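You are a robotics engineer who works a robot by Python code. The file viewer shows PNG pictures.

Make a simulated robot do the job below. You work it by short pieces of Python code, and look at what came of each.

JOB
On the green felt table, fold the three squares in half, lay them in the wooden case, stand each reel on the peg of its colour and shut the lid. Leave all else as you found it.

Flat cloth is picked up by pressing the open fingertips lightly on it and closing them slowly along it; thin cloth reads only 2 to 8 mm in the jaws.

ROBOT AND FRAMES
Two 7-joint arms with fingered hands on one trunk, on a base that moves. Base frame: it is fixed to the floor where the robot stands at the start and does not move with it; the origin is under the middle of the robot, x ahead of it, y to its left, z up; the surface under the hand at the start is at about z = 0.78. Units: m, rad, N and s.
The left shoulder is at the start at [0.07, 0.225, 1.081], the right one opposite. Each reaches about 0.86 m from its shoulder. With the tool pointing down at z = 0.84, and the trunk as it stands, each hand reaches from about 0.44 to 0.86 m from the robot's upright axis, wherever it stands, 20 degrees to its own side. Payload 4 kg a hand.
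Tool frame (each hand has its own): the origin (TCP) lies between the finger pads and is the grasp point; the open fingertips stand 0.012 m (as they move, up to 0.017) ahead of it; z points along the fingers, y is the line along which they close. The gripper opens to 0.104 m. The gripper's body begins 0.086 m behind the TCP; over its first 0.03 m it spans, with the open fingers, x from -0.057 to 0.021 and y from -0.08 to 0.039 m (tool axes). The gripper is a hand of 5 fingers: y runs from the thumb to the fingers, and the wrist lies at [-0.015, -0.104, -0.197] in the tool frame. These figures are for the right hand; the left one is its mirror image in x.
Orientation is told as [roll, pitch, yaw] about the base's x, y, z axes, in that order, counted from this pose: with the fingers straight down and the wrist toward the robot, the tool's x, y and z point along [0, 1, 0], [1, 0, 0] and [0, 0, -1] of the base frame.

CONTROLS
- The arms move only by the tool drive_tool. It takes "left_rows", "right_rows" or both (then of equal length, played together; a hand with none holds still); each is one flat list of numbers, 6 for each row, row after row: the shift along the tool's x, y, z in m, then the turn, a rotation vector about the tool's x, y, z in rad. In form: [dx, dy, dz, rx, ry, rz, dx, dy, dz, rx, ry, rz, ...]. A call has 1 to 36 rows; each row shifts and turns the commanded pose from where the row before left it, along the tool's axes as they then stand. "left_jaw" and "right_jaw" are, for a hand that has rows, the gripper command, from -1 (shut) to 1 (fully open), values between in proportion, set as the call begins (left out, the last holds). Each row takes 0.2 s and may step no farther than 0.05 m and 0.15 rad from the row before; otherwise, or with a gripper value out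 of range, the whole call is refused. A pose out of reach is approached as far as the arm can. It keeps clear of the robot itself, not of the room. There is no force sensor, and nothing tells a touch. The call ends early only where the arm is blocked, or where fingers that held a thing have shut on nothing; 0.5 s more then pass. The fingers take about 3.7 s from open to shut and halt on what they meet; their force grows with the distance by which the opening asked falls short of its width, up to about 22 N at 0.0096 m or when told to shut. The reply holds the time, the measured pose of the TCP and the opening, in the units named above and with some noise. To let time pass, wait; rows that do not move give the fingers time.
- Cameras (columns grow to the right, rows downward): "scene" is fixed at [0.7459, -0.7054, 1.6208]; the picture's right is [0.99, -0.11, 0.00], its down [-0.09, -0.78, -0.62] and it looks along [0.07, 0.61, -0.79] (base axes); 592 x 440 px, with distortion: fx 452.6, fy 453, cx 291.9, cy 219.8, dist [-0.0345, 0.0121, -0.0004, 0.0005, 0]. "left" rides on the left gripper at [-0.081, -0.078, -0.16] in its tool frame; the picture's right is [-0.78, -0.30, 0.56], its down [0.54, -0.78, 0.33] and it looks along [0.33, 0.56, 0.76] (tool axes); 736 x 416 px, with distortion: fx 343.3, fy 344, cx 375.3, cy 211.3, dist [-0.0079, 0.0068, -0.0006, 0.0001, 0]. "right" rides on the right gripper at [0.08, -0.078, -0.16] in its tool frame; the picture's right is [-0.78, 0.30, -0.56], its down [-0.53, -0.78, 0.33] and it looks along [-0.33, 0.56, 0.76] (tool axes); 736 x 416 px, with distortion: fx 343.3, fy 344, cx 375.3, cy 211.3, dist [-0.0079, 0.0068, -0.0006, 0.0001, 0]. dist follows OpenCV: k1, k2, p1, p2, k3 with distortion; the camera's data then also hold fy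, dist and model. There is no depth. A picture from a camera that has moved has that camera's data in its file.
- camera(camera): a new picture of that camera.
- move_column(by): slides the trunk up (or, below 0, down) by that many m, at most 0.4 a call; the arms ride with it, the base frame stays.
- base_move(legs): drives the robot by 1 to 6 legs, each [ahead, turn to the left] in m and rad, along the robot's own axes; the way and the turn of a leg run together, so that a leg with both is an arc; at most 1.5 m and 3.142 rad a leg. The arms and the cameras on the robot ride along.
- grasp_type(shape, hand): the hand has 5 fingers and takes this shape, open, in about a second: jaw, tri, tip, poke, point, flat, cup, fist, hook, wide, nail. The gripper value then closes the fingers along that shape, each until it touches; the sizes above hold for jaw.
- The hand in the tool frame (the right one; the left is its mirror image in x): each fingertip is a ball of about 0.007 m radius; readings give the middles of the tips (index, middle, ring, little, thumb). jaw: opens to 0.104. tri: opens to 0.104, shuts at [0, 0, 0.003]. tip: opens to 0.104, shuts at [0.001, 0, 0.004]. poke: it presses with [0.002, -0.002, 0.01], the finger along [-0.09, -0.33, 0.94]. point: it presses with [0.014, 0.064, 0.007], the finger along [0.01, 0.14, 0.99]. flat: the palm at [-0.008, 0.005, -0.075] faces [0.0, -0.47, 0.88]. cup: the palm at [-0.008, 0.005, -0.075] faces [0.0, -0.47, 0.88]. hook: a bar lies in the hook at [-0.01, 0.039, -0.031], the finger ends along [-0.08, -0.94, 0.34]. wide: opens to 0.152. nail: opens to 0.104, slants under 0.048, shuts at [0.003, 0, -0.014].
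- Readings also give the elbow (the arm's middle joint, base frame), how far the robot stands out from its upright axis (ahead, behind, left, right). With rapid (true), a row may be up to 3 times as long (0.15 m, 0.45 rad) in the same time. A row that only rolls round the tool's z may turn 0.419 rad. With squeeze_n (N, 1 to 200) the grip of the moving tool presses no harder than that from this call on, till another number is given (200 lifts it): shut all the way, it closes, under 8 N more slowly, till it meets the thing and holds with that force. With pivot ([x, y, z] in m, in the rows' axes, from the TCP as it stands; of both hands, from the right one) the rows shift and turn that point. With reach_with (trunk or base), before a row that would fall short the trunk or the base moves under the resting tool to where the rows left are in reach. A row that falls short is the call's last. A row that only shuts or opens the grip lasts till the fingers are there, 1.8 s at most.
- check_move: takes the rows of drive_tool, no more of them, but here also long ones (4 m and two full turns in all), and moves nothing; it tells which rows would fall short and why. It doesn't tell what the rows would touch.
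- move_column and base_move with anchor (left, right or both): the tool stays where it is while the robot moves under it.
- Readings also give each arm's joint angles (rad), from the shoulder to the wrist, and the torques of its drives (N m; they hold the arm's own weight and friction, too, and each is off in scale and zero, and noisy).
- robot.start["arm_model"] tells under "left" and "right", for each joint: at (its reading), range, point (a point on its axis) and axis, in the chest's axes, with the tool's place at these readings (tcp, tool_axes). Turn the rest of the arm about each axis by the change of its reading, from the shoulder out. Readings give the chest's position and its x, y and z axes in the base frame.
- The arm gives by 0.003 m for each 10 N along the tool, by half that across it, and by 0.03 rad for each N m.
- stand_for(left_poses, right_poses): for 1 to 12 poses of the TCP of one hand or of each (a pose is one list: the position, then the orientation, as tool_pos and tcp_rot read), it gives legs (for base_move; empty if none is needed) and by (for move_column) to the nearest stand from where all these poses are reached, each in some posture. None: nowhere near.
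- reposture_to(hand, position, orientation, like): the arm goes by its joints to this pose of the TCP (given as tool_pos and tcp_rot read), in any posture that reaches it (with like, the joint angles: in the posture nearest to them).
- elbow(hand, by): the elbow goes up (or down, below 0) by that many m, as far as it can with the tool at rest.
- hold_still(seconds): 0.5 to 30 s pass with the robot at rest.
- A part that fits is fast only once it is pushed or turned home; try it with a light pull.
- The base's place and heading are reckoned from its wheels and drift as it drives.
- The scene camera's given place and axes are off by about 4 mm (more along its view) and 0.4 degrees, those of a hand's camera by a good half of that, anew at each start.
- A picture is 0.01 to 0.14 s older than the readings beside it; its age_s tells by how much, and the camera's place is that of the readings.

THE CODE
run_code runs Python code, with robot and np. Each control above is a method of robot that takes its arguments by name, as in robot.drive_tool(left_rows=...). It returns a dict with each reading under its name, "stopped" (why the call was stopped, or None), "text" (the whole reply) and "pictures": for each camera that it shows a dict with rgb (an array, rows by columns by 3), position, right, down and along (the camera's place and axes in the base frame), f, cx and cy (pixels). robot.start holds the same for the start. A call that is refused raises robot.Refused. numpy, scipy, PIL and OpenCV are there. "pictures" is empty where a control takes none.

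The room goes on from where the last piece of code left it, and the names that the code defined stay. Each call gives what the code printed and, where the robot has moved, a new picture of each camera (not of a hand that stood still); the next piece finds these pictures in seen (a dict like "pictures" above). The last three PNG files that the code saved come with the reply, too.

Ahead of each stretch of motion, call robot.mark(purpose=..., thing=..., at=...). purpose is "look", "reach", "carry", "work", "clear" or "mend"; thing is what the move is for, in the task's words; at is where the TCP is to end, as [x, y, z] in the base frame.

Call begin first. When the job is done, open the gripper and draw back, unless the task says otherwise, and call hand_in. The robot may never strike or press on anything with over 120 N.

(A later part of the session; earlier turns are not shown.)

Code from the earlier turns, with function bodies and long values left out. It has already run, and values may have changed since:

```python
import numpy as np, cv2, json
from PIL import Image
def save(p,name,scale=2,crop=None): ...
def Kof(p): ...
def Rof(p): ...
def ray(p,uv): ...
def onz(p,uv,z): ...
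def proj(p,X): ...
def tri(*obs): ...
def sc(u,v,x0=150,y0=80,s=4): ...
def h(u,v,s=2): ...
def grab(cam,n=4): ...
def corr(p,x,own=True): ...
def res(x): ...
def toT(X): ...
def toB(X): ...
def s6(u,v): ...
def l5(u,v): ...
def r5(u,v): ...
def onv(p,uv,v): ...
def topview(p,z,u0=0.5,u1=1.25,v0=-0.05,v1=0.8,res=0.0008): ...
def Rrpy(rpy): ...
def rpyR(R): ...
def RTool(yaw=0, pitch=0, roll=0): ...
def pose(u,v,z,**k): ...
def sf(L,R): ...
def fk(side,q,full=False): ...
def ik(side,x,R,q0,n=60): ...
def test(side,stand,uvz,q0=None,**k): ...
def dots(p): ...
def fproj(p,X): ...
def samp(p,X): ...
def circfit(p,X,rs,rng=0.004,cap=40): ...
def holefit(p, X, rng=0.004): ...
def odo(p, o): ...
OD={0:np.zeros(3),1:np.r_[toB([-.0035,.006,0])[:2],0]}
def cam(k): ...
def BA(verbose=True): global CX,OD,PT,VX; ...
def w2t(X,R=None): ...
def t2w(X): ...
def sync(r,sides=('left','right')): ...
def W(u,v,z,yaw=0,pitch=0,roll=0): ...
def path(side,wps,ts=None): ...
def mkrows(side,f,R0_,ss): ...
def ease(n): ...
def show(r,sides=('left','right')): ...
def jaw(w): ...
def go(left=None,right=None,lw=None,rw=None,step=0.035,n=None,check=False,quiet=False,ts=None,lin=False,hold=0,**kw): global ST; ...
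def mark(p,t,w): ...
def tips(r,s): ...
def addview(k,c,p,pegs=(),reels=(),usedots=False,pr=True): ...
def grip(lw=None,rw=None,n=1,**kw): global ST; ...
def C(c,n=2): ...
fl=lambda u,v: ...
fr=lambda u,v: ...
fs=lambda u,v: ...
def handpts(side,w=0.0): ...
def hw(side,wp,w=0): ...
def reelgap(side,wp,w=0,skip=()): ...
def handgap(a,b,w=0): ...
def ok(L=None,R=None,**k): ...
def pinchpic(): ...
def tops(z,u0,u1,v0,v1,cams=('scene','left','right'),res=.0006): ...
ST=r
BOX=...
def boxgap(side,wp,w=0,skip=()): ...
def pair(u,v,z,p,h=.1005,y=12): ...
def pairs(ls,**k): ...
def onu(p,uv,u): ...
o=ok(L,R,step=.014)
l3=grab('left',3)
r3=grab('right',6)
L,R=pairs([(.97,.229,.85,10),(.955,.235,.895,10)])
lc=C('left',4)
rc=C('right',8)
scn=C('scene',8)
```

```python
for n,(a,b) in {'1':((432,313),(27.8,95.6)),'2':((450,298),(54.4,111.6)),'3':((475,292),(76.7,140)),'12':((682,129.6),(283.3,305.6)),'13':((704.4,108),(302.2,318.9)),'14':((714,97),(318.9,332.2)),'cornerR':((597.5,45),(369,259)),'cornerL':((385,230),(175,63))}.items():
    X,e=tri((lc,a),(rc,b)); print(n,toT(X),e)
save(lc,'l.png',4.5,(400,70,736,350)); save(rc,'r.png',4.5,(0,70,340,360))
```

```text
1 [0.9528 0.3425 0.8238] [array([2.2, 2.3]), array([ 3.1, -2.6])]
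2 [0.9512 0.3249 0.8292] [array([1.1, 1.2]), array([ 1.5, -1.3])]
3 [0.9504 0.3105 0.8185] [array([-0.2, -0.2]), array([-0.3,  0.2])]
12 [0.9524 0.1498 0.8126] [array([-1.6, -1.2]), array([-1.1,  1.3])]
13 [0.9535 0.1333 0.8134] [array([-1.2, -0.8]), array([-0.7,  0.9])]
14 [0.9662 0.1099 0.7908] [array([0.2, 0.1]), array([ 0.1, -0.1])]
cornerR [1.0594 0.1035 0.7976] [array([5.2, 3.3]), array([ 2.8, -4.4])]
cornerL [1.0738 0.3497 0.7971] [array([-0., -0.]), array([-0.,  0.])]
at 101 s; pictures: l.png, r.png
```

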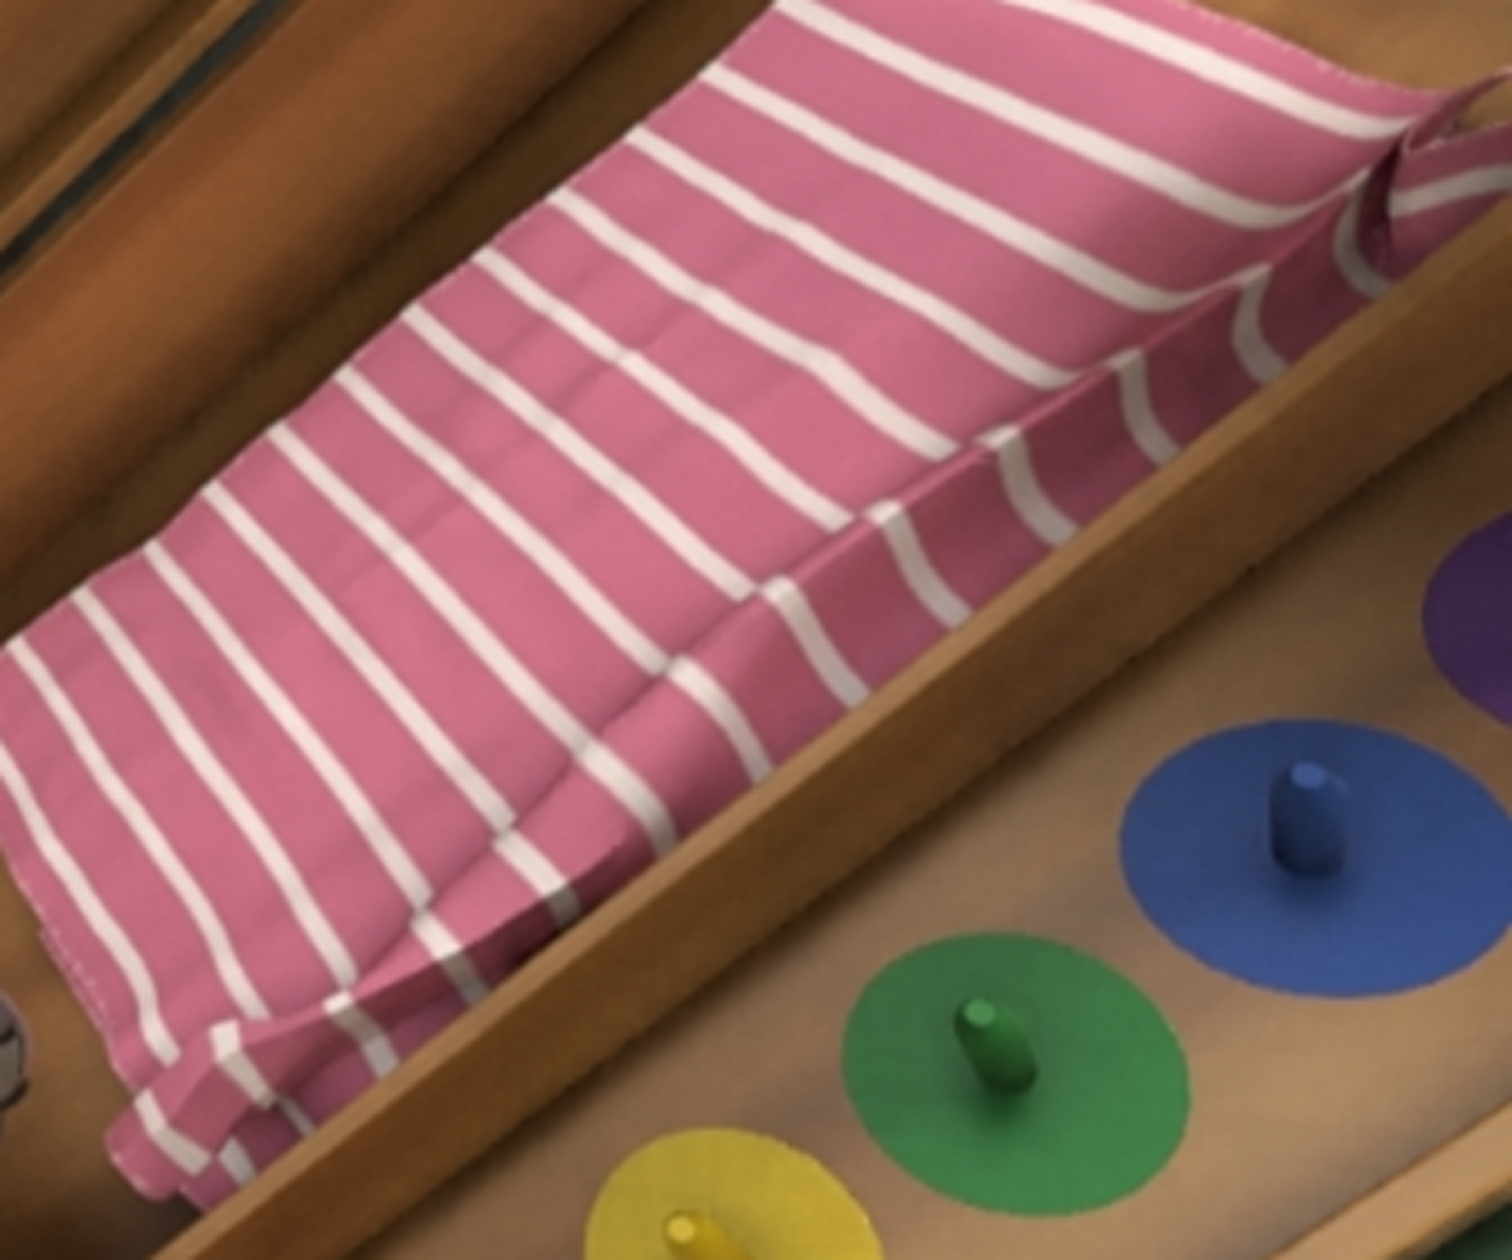

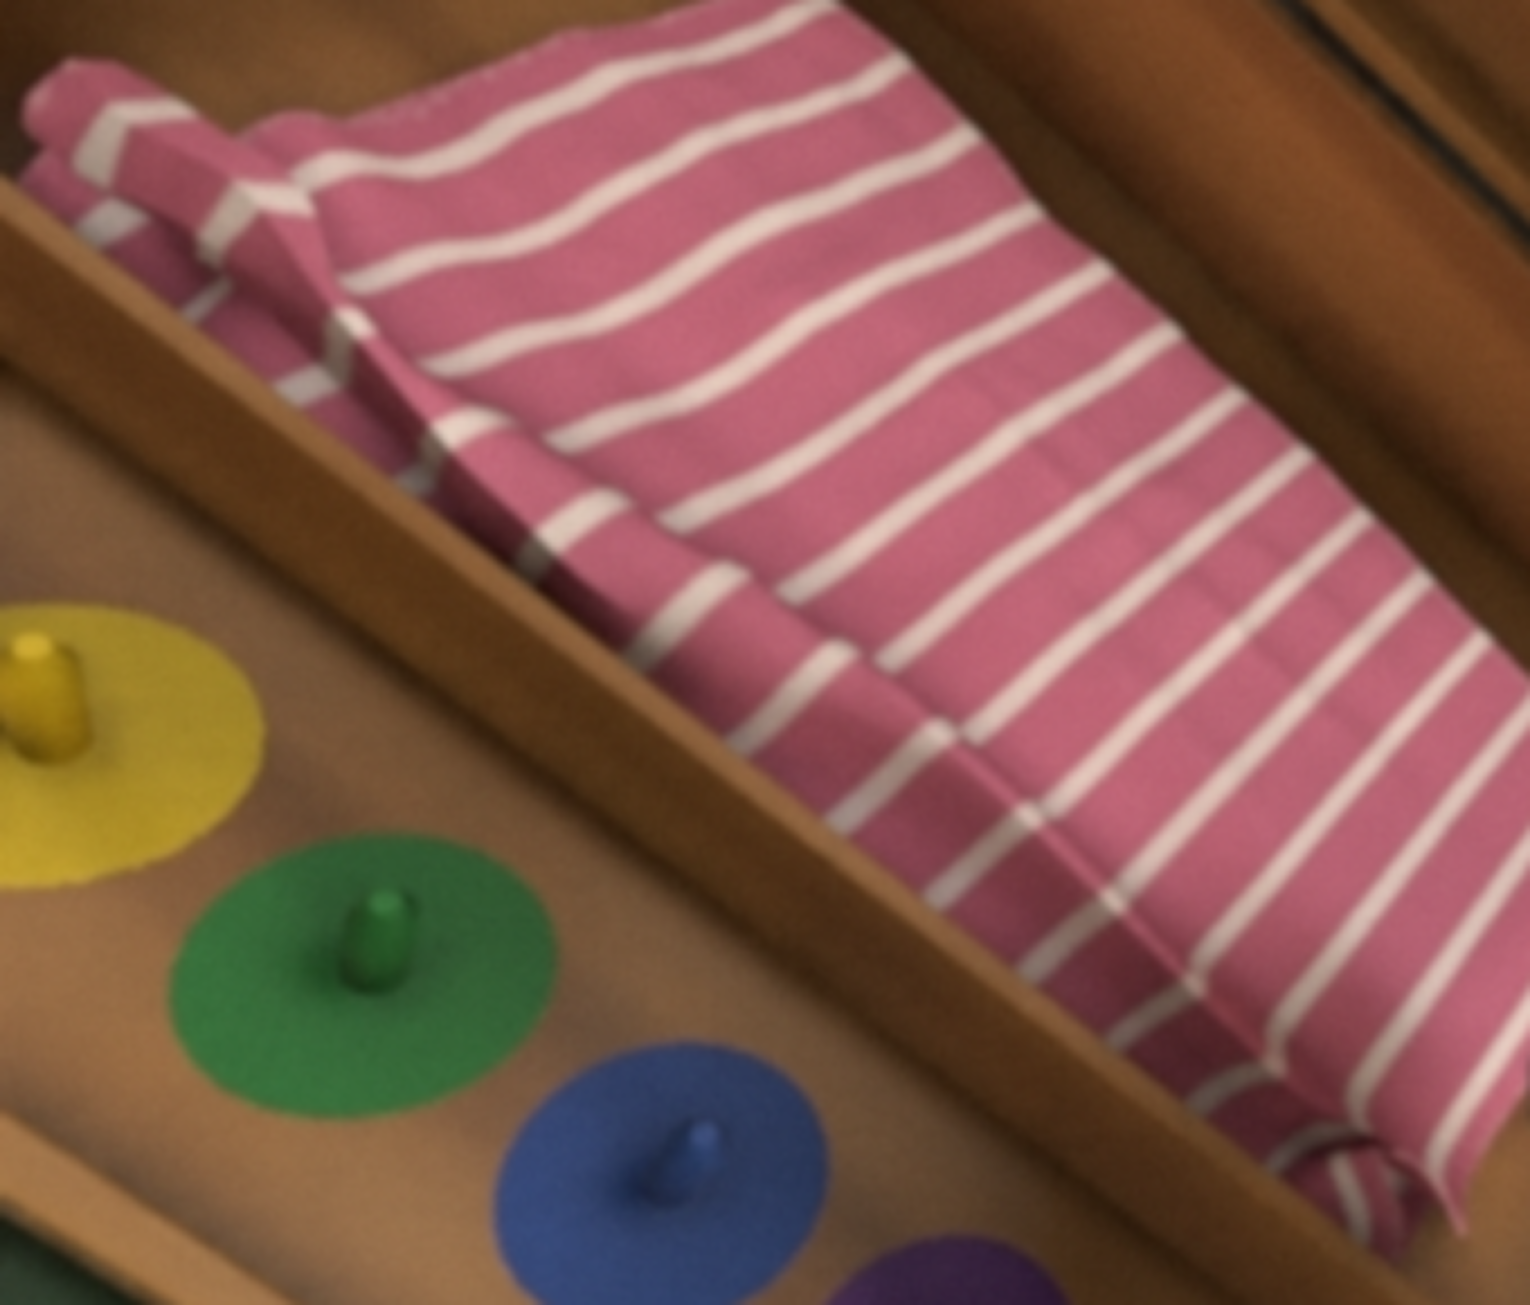

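```python
OD[2]=OD[2]+np.r_[toB([.00145,.0021,0])[:2],0]
scn=C('scene',8)
im=cv2.resize(scn['rgb'][130:215,335:425],None,fx=12,fy=12,interpolation=cv2.INTER_CUBIC)
r=ST; wp=(np.array(r['left_tool_pos']),Rrpy(r['left_tcp_rot'])); X,rad=hw('left',wp,.019)
for x,q in list(zip(X,rad))[40:50]+list(zip(X,rad))[0:10]:
    uv=(fproj(scn,toB(x))-[335,130]+.5)*12-.5; cv2.circle(im,tuple(int(a) for a in uv),int(q*453/np.linalg.norm(toB(x)-scn['position'])*12),(255,255,0),1)
Image.fromarray(im).save('s.png')
# the hand's own camera: thumb outline against the plane x=0 of the tool
lc=C('left',2)
for nm,uv in {'tip':(398,297),'ip':(391,311),'ipTop':(383,293),'mcp':(360,330),'mcpb':(340,356)}.items():
    o,d=ray(lc,uv); n=wp[1][:,0]; P=o+d*((t2w(wp[0])-o)@n)/(d@n); print(nm,wp[1].T@(P-t2w(wp[0])))
im=cv2.resize(lc['rgb'][200:380,250:430],None,fx=6,fy=6,interpolation=cv2.INTER_CUBIC)
for x,q in list(zip(X,rad))[40:50]+list(zip(X,rad))[0:10]:
    uv=(fproj(lc,toB(x))-[250,200]+.5)*6-.5; cv2.circle(im,tuple(int(a) for a in uv),int(q*343/np.linalg.norm(toB(x)-lc['position'])*6),(255,255,0),1)
Image.fromarray(im).save('l.png')
```

```text
tip [ 0.     -0.0138  0.0123]
ip [-0.     -0.0238 -0.0015]
ipTop [ 0.     -0.0138 -0.0036]
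mcp [ 0.     -0.0362 -0.0348]
mcpb [-0.     -0.0474 -0.0525]
at 101 s; pictures: s.png, l.png
```

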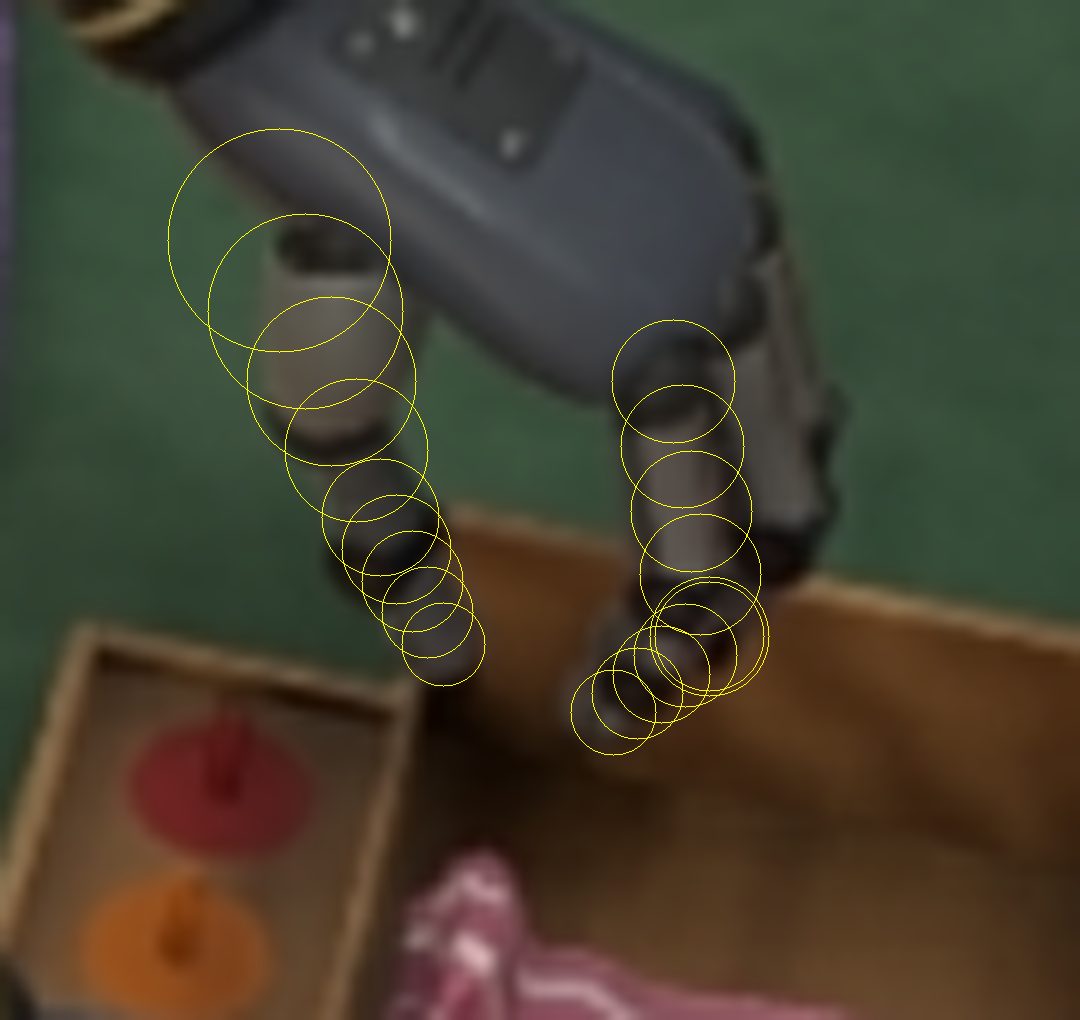

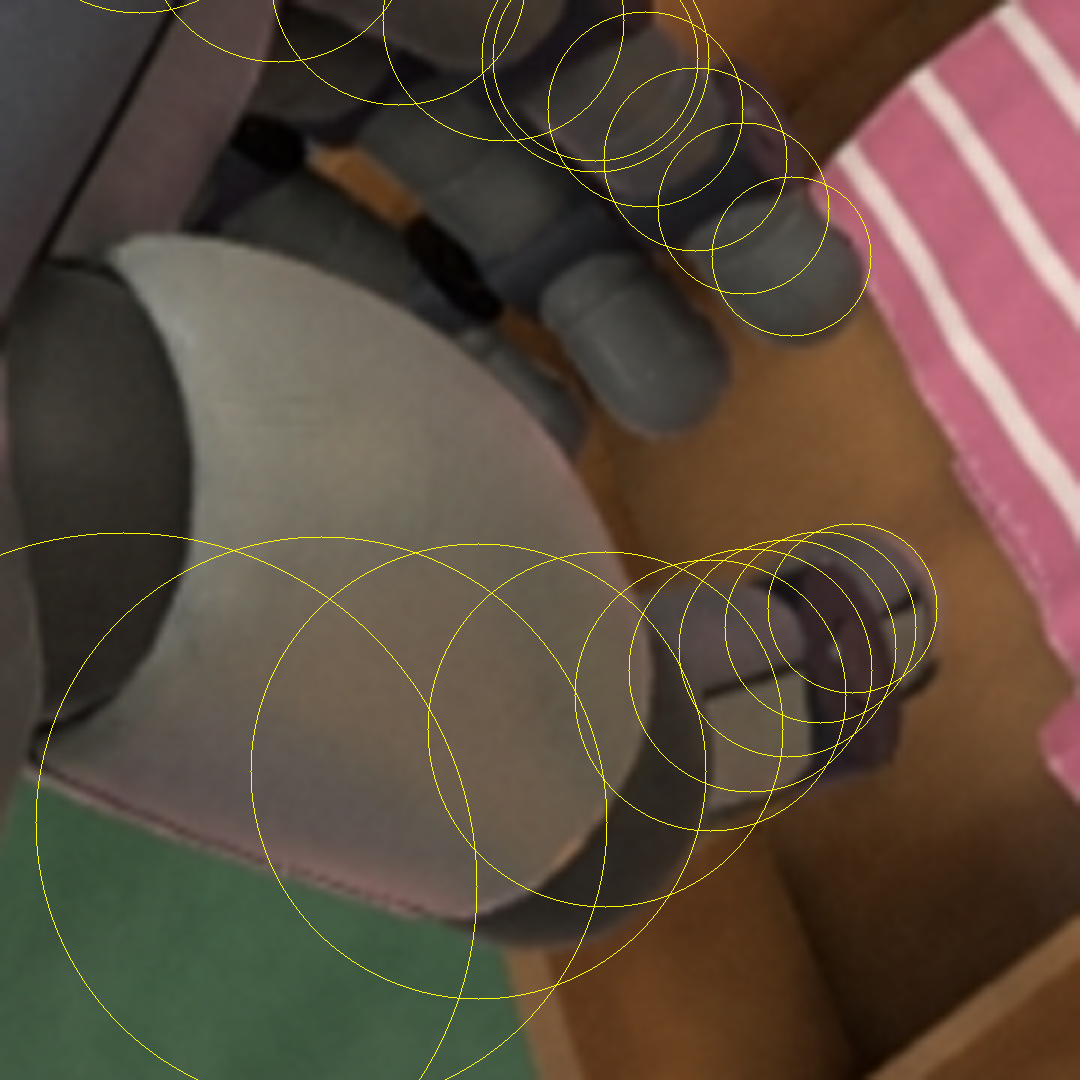

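```python
mark('mend','pink square',W(1.025,.135,.80,12))
L,R=pairs([(.99,.231,.835,3),(.997,.231,.8005,0)],h=.096,y=14)
L2,R2=pairs([(1.024,.231,.8005,0)],h=.096,y=14)
o=ok(L+L2,R+R2); print(o,boxgap('right',R2[0],.012),handgap(L2[0],R2[0]))
if o[0]:
    r=go(L,R,lw=.012,rw=.012,step=.022)
    r=go(L2,R2,n=5)
    Image.fromarray(np.vstack([topview(C(c),.793,.88,1.13,.03,.43,.0004) for c in('scene','left')])).save('top.png')
```

```text
(False, 'left hand would fall short: row 5 (row 5: the arm is stretched; short by 0.007 m and 0.0 rad; the last pose is in reach with the trunk moved by -0.05 m; with reach_with the robot looks for a place from which the rows are in reach)') ('back', 0.023) 0.018
at 101 s; pictures: scene
```

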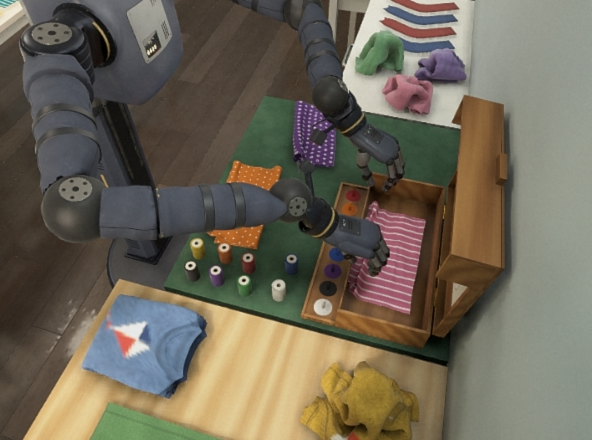

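```python
L,R=pairs([(.995,.231,.835,7),(1.0,.231,.8015,6)],h=.096,y=14)
L2,R2=pairs([(1.026,.231,.8015,6)],h=.096,y=14)
o=ok(L+L2,R+R2); print(o)
if o[0]:
    r=go(L,R,lw=.012,rw=.012,step=.022)
    r=go(L2,R2,n=5)
    Image.fromarray(np.vstack([topview(C(c),.793,.88,1.13,.03,.43,.0004) for c in('scene','left')])).save('top.png')
```

```text
(True, 'every row is in reach')
left t 102.6 at [0.9994 0.3266 0.8029] err [-0.6 -0.4  1.4] rot [-0.006 -0.002 -0.004] w 0.0117 q [1.176, -0.108, -1.499, 0.747, 0.618, -0.81, 0.939] el [0.68 0.59 1.06]
right t 102.6 at [0.9997 0.1357 0.8022] err [-0.3  0.7  0.7] rot [-0.    -0.003  0.   ] w 0.0113 q [1.29, 0.742, -1.724, 1.148, -1.908, 0.443, -2.756] el [ 0.62 -0.02  1.11]
left t 104.0 at [1.0255 0.3265 0.803 ] err [-0.5 -0.5  1.5] rot [-0.004 -0.001 -0.002] w 0.0117 q [1.211, -0.227, -1.517, 0.463, 0.773, -0.689, 0.777] el [0.68 0.55 1.07]
right t 104.0 at [1.0254 0.1354 0.8025] err [-0.6  0.4  1. ] rot [-0. -0.  0.] w 0.0115 q [1.285, 0.66, -1.698, 0.988, -1.744, 0.45, -2.941] el [0.63 0.01 1.1 ]
at 104 s; pictures: scene, right, left, top.png
```

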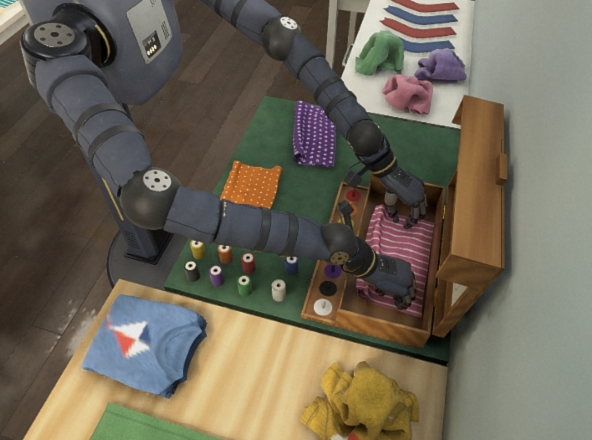

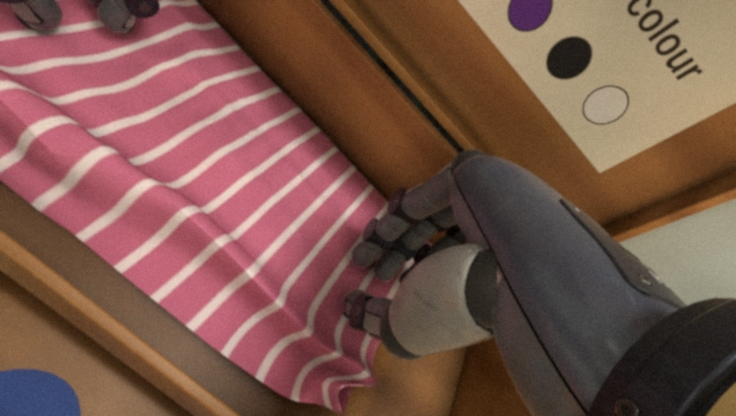

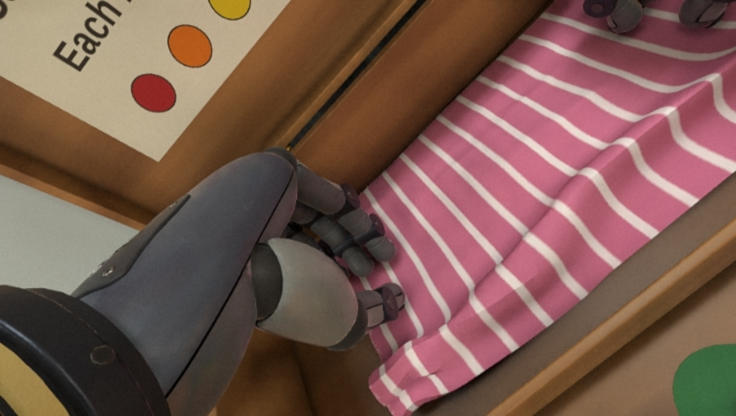

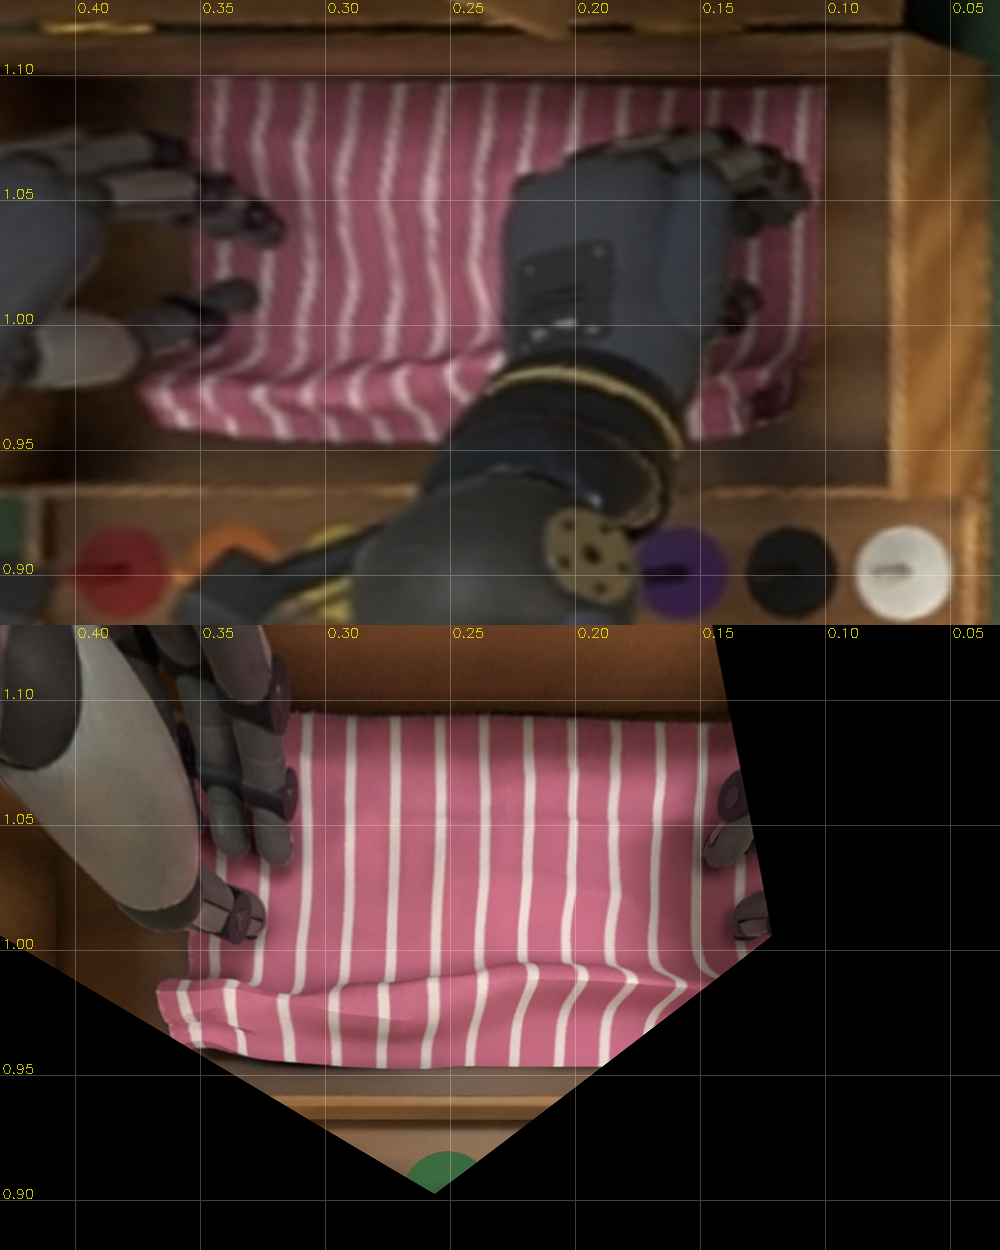

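```python
mark('mend','pink square',W(.979,.135,.802,14))
L,R=pairs([(1.018,.231,.822,5),(.99,.231,.835,-2),(.979,.231,.822,-5),(.979,.231,.8025,-5)],h=.096,y=14)
print(boxgap('left',L[-1],.02),boxgap('right',R[-1],.02))
o=ok(L,R); print(o)
if o[0]:
    r=go(L,R,lw=.02,rw=.02,step=.015)
    pinchpic()
    for s in('left','right'): print(tips(r,s))
```

```text
('front', 0.007) ('front', 0.007)
(True, 'every row is in reach')
left t 105.9 at [0.9791 0.3271 0.803 ] err [0.1 0.1 0.5] rot [-0.001 -0.001 -0.001] w 0.0189 q [1.218, -0.178, -1.466, 0.618, 0.864, -0.934, 0.728] el [0.68 0.56 1.07]
right t 105.9 at [0.9791 0.1354 0.8023] err [ 0.1  0.4 -0.2] rot [-0.003 -0.005  0.   ] w 0.0189 q [1.339, 0.709, -1.735, 1.119, -1.747, 0.658, -2.876] el [ 0.63 -0.01  1.12]
[[0.9932 0.3174 0.7976]
 [0.9979 0.3339 0.7983]
 [1.002  0.3503 0.8011]
 [1.01   0.3624 0.8129]
 [0.9616 0.3314 0.8021]]
[[0.9942 0.1449 0.7969]
 [0.9971 0.1279 0.7967]
 [1.0027 0.1133 0.8008]
 [1.0099 0.0992 0.8124]
 [0.9622 0.1311 0.8011]]
at 106 s; pictures: scene, right, left, p.png
```

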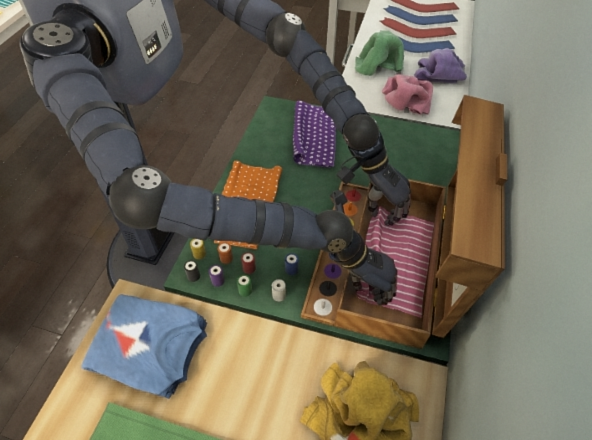

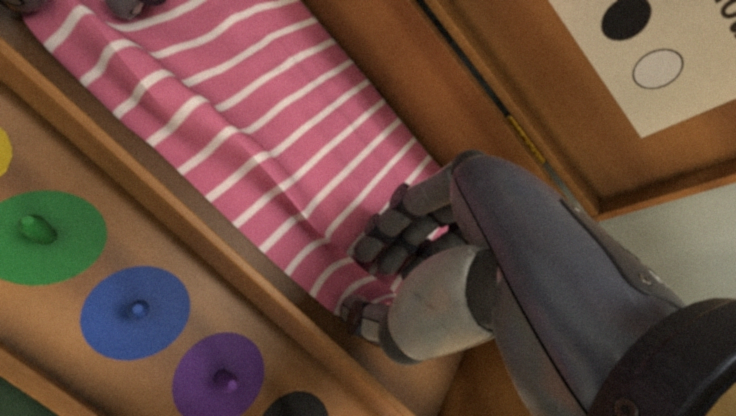

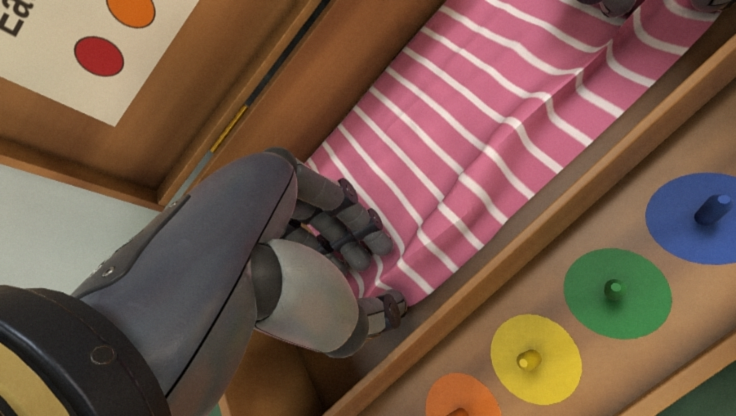

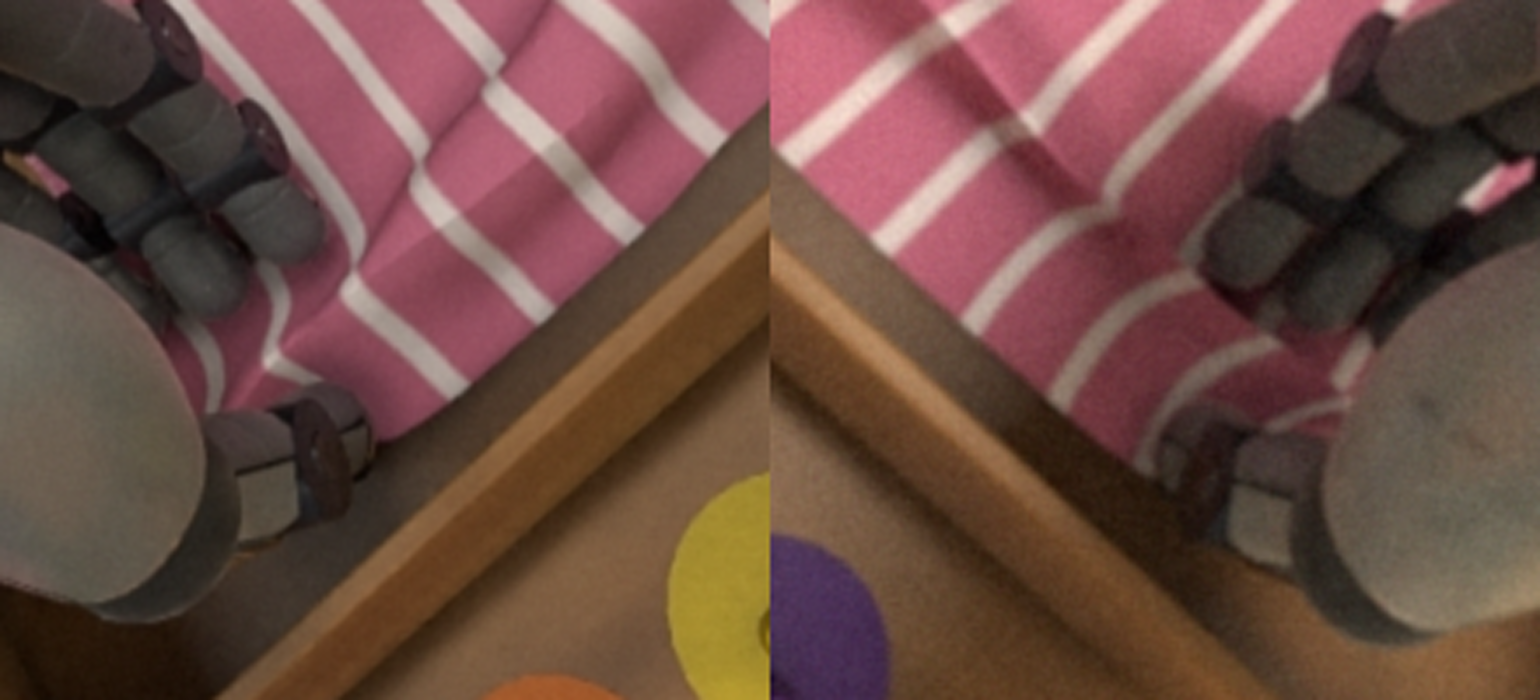

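```python
L,R=pairs([(.982,.231,.801,-1)],h=.096,y=14)
r=go(L,R,lw=0,rw=0,n=3,lin=True,hold=4,squeeze_n=10)
for s in('left','right'): print(np.array(r[s+'_fingertips']))
pinchpic()
```

```text
left t 107.9 at [0.9823 0.3269 0.8047] err [ 0.3 -0.1  3.7] rot [-0.005  0.002 -0.001] w 0.0 q [1.208, -0.129, -1.491, 0.717, 0.784, -0.901, 0.827] el [0.68 0.58 1.07]
right t 107.9 at [0.9811 0.1359 0.8013] err [-0.9  0.9  0.3] rot [-0.    -0.001  0.   ] w 0.0 q [1.323, 0.737, -1.738, 1.161, -1.817, 0.583, -2.813] el [ 0.62 -0.01  1.12]
[[-0.0062  0.006   0.0042]
 [ 0.011   0.0025  0.0054]
 [ 0.0281  0.0008 -0.0007]
 [ 0.0432  0.0013 -0.0117]
 [-0.0011 -0.0058  0.0049]]
[[ 0.0079  0.0029  0.0042]
 [-0.0115  0.0006  0.0052]
 [-0.0284 -0.0002 -0.0004]
 [-0.0432  0.0006 -0.012 ]
 [ 0.0011 -0.008   0.0039]]
at 108 s; pictures: scene, right, left, p.png
```

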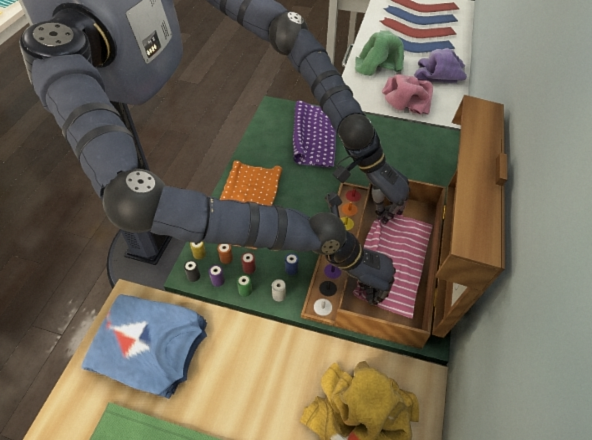

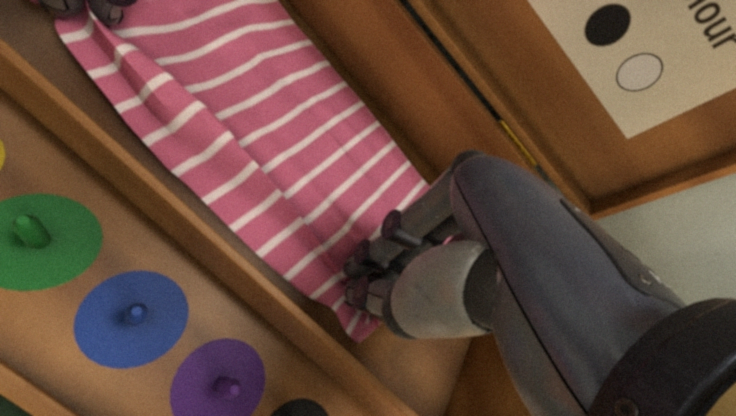

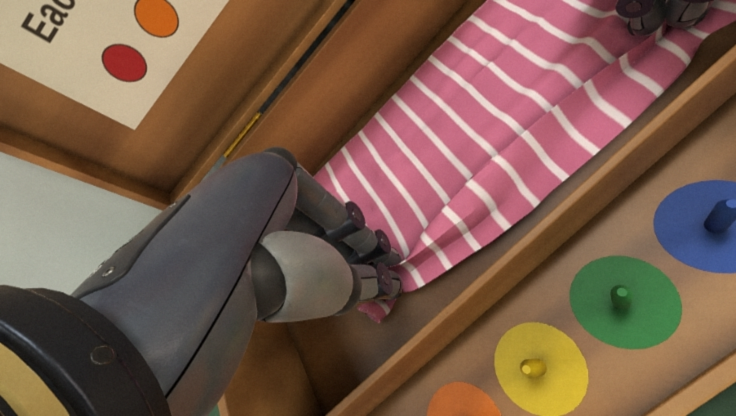

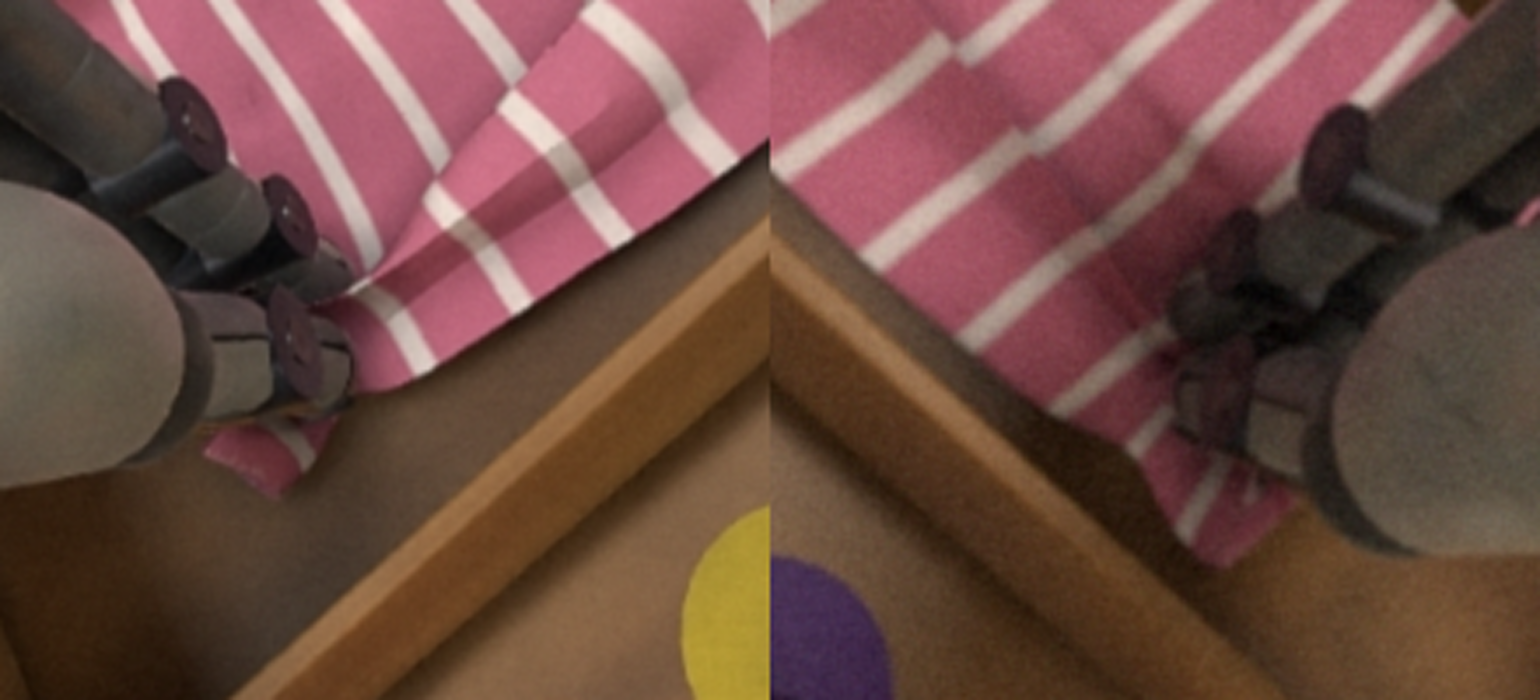

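```python
L,R=pairs([(.99,.231,.842,4)],h=.096,y=14)
r=go(L,R,n=5)
for s in('left','right'): print(np.array(r[s+'_fingertips']))
save(C('scene',3),'s.png',6,(300,160,480,350))
```

```text
left t 109.4 at [0.9903 0.3274 0.843 ] err [0.3 0.4 1. ] rot [ 0.003  0.    -0.001] w 0.0 q [1.262, -0.059, -1.518, 0.878, 0.721, -0.932, 0.942] el [0.69 0.6  1.08]
right t 109.4 at [0.9897 0.1356 0.8416] err [-0.3  0.6 -0.4] rot [ 0.001 -0.003  0.   ] w 0.0 q [1.368, 0.799, -1.716, 1.258, -1.892, 0.56, -2.742] el [ 0.61 -0.03  1.13]
[[-0.007   0.0057  0.0052]
 [ 0.0115  0.0023  0.0063]
 [ 0.0281  0.0008 -0.0007]
 [ 0.0432  0.0013 -0.0117]
 [-0.0011 -0.0058  0.0049]]
[[ 0.0079  0.0029  0.0042]
 [-0.0115  0.0006  0.0052]
 [-0.0284 -0.0002 -0.0004]
 [-0.0432  0.0006 -0.012 ]
 [ 0.0011 -0.008   0.0039]]
at 109 s; pictures: scene, right, left, s.png
```

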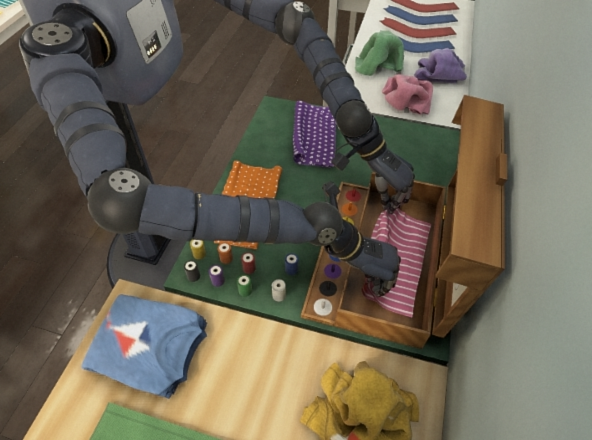

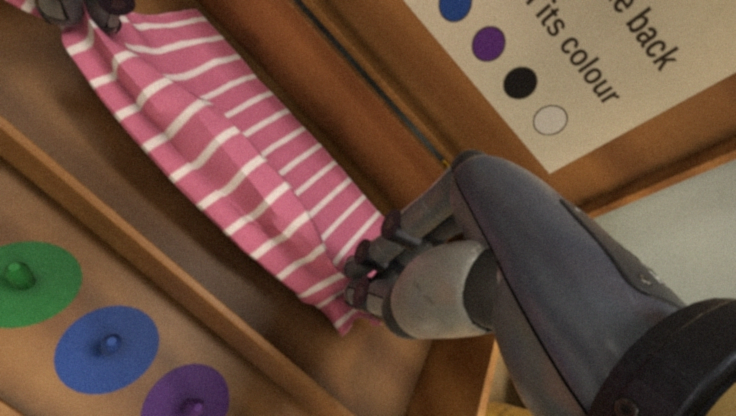

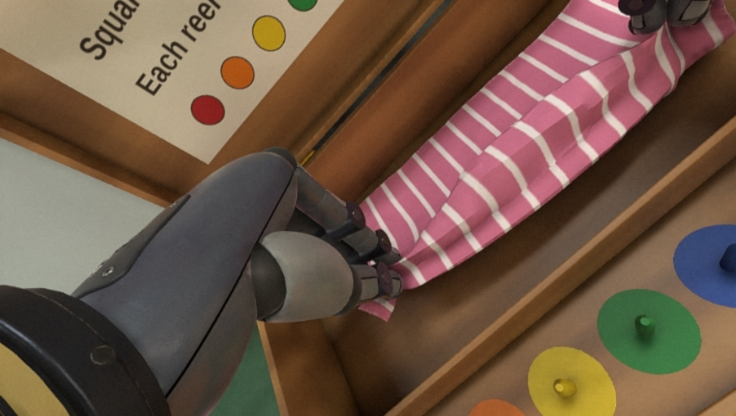

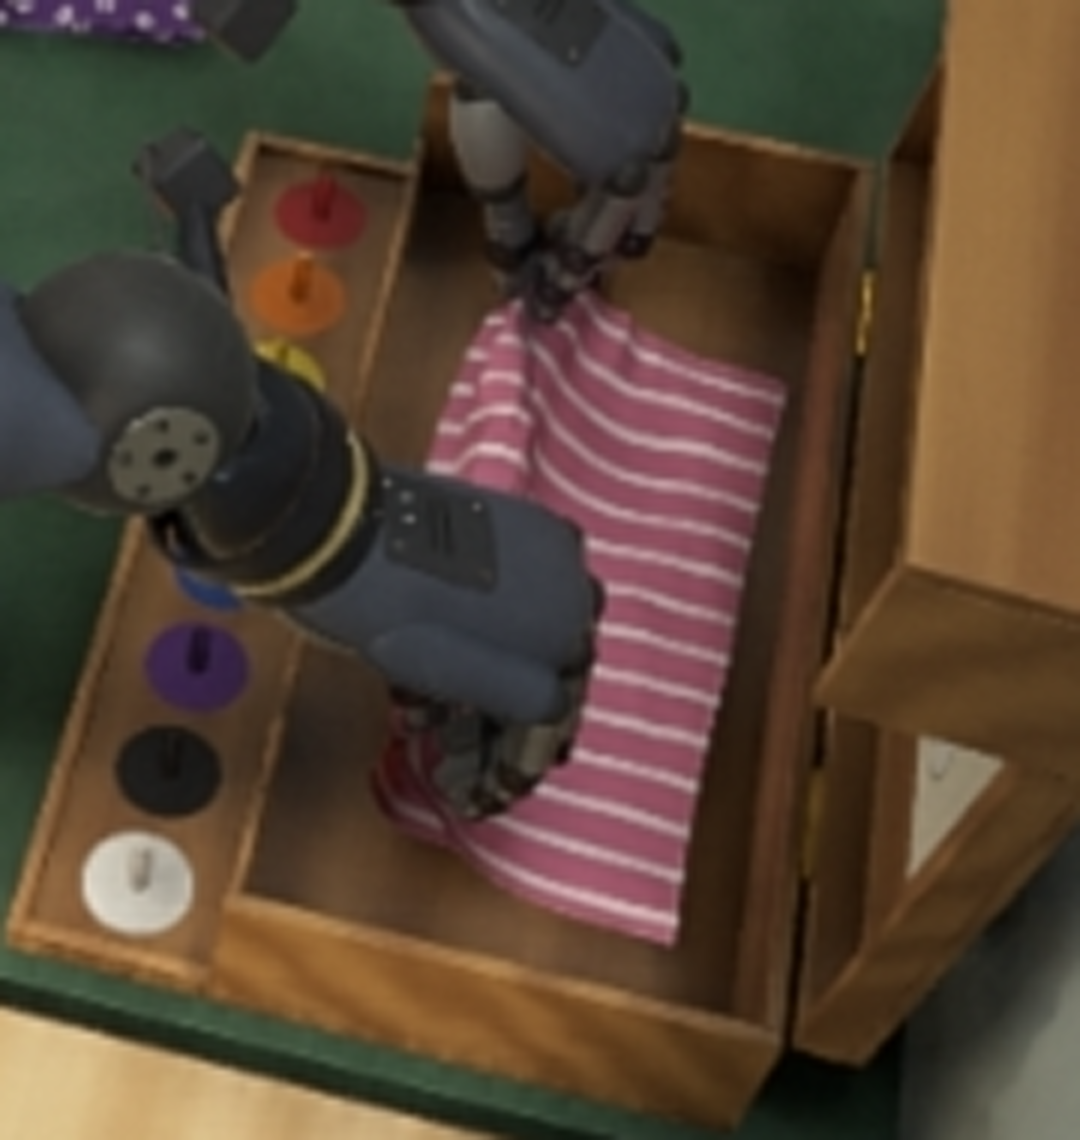

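```python
L,R=pairs([(1.02,.231,.89,8),(1.055,.231,.935,14)],h=.099,y=14)
o=ok(L,R); print(o,boxgap('right',R[-1]),boxgap('left',L[-1]))
if o[0]:
    r=go(L,R,step=.02)
    lc=C('left'); rc=C('right',4); scn=C('scene',4)
    save(lc,'l.png',3.5,(340,30,736,400)); save(rc,'r.png',3.5,(0,20,400,400)); save(scn,'s.png',9,(380,170,460,330))
```

```text
(True, 'every row is in reach') ('skR', 0.028) ('skL', 0.022)
left t 111.1 at [1.0552 0.3287 0.9369] err [ 0.2 -1.3  1.9] rot [-0.004  0.001  0.001] w 0.0 q [1.395, -0.084, -1.475, 0.771, 0.723, -0.843, 0.888] el [0.7  0.59 1.12]
right t 111.1 at [1.0553 0.1324 0.9352] err [0.3 0.4 0.2] rot [-0.    -0.002  0.004] w 0.0 q [1.485, 0.752, -1.672, 1.131, -1.751, 0.518, -2.897] el [ 0.62 -0.02  1.15]
at 112 s; pictures: scene, right, left, l.png, r.png, s.png
```

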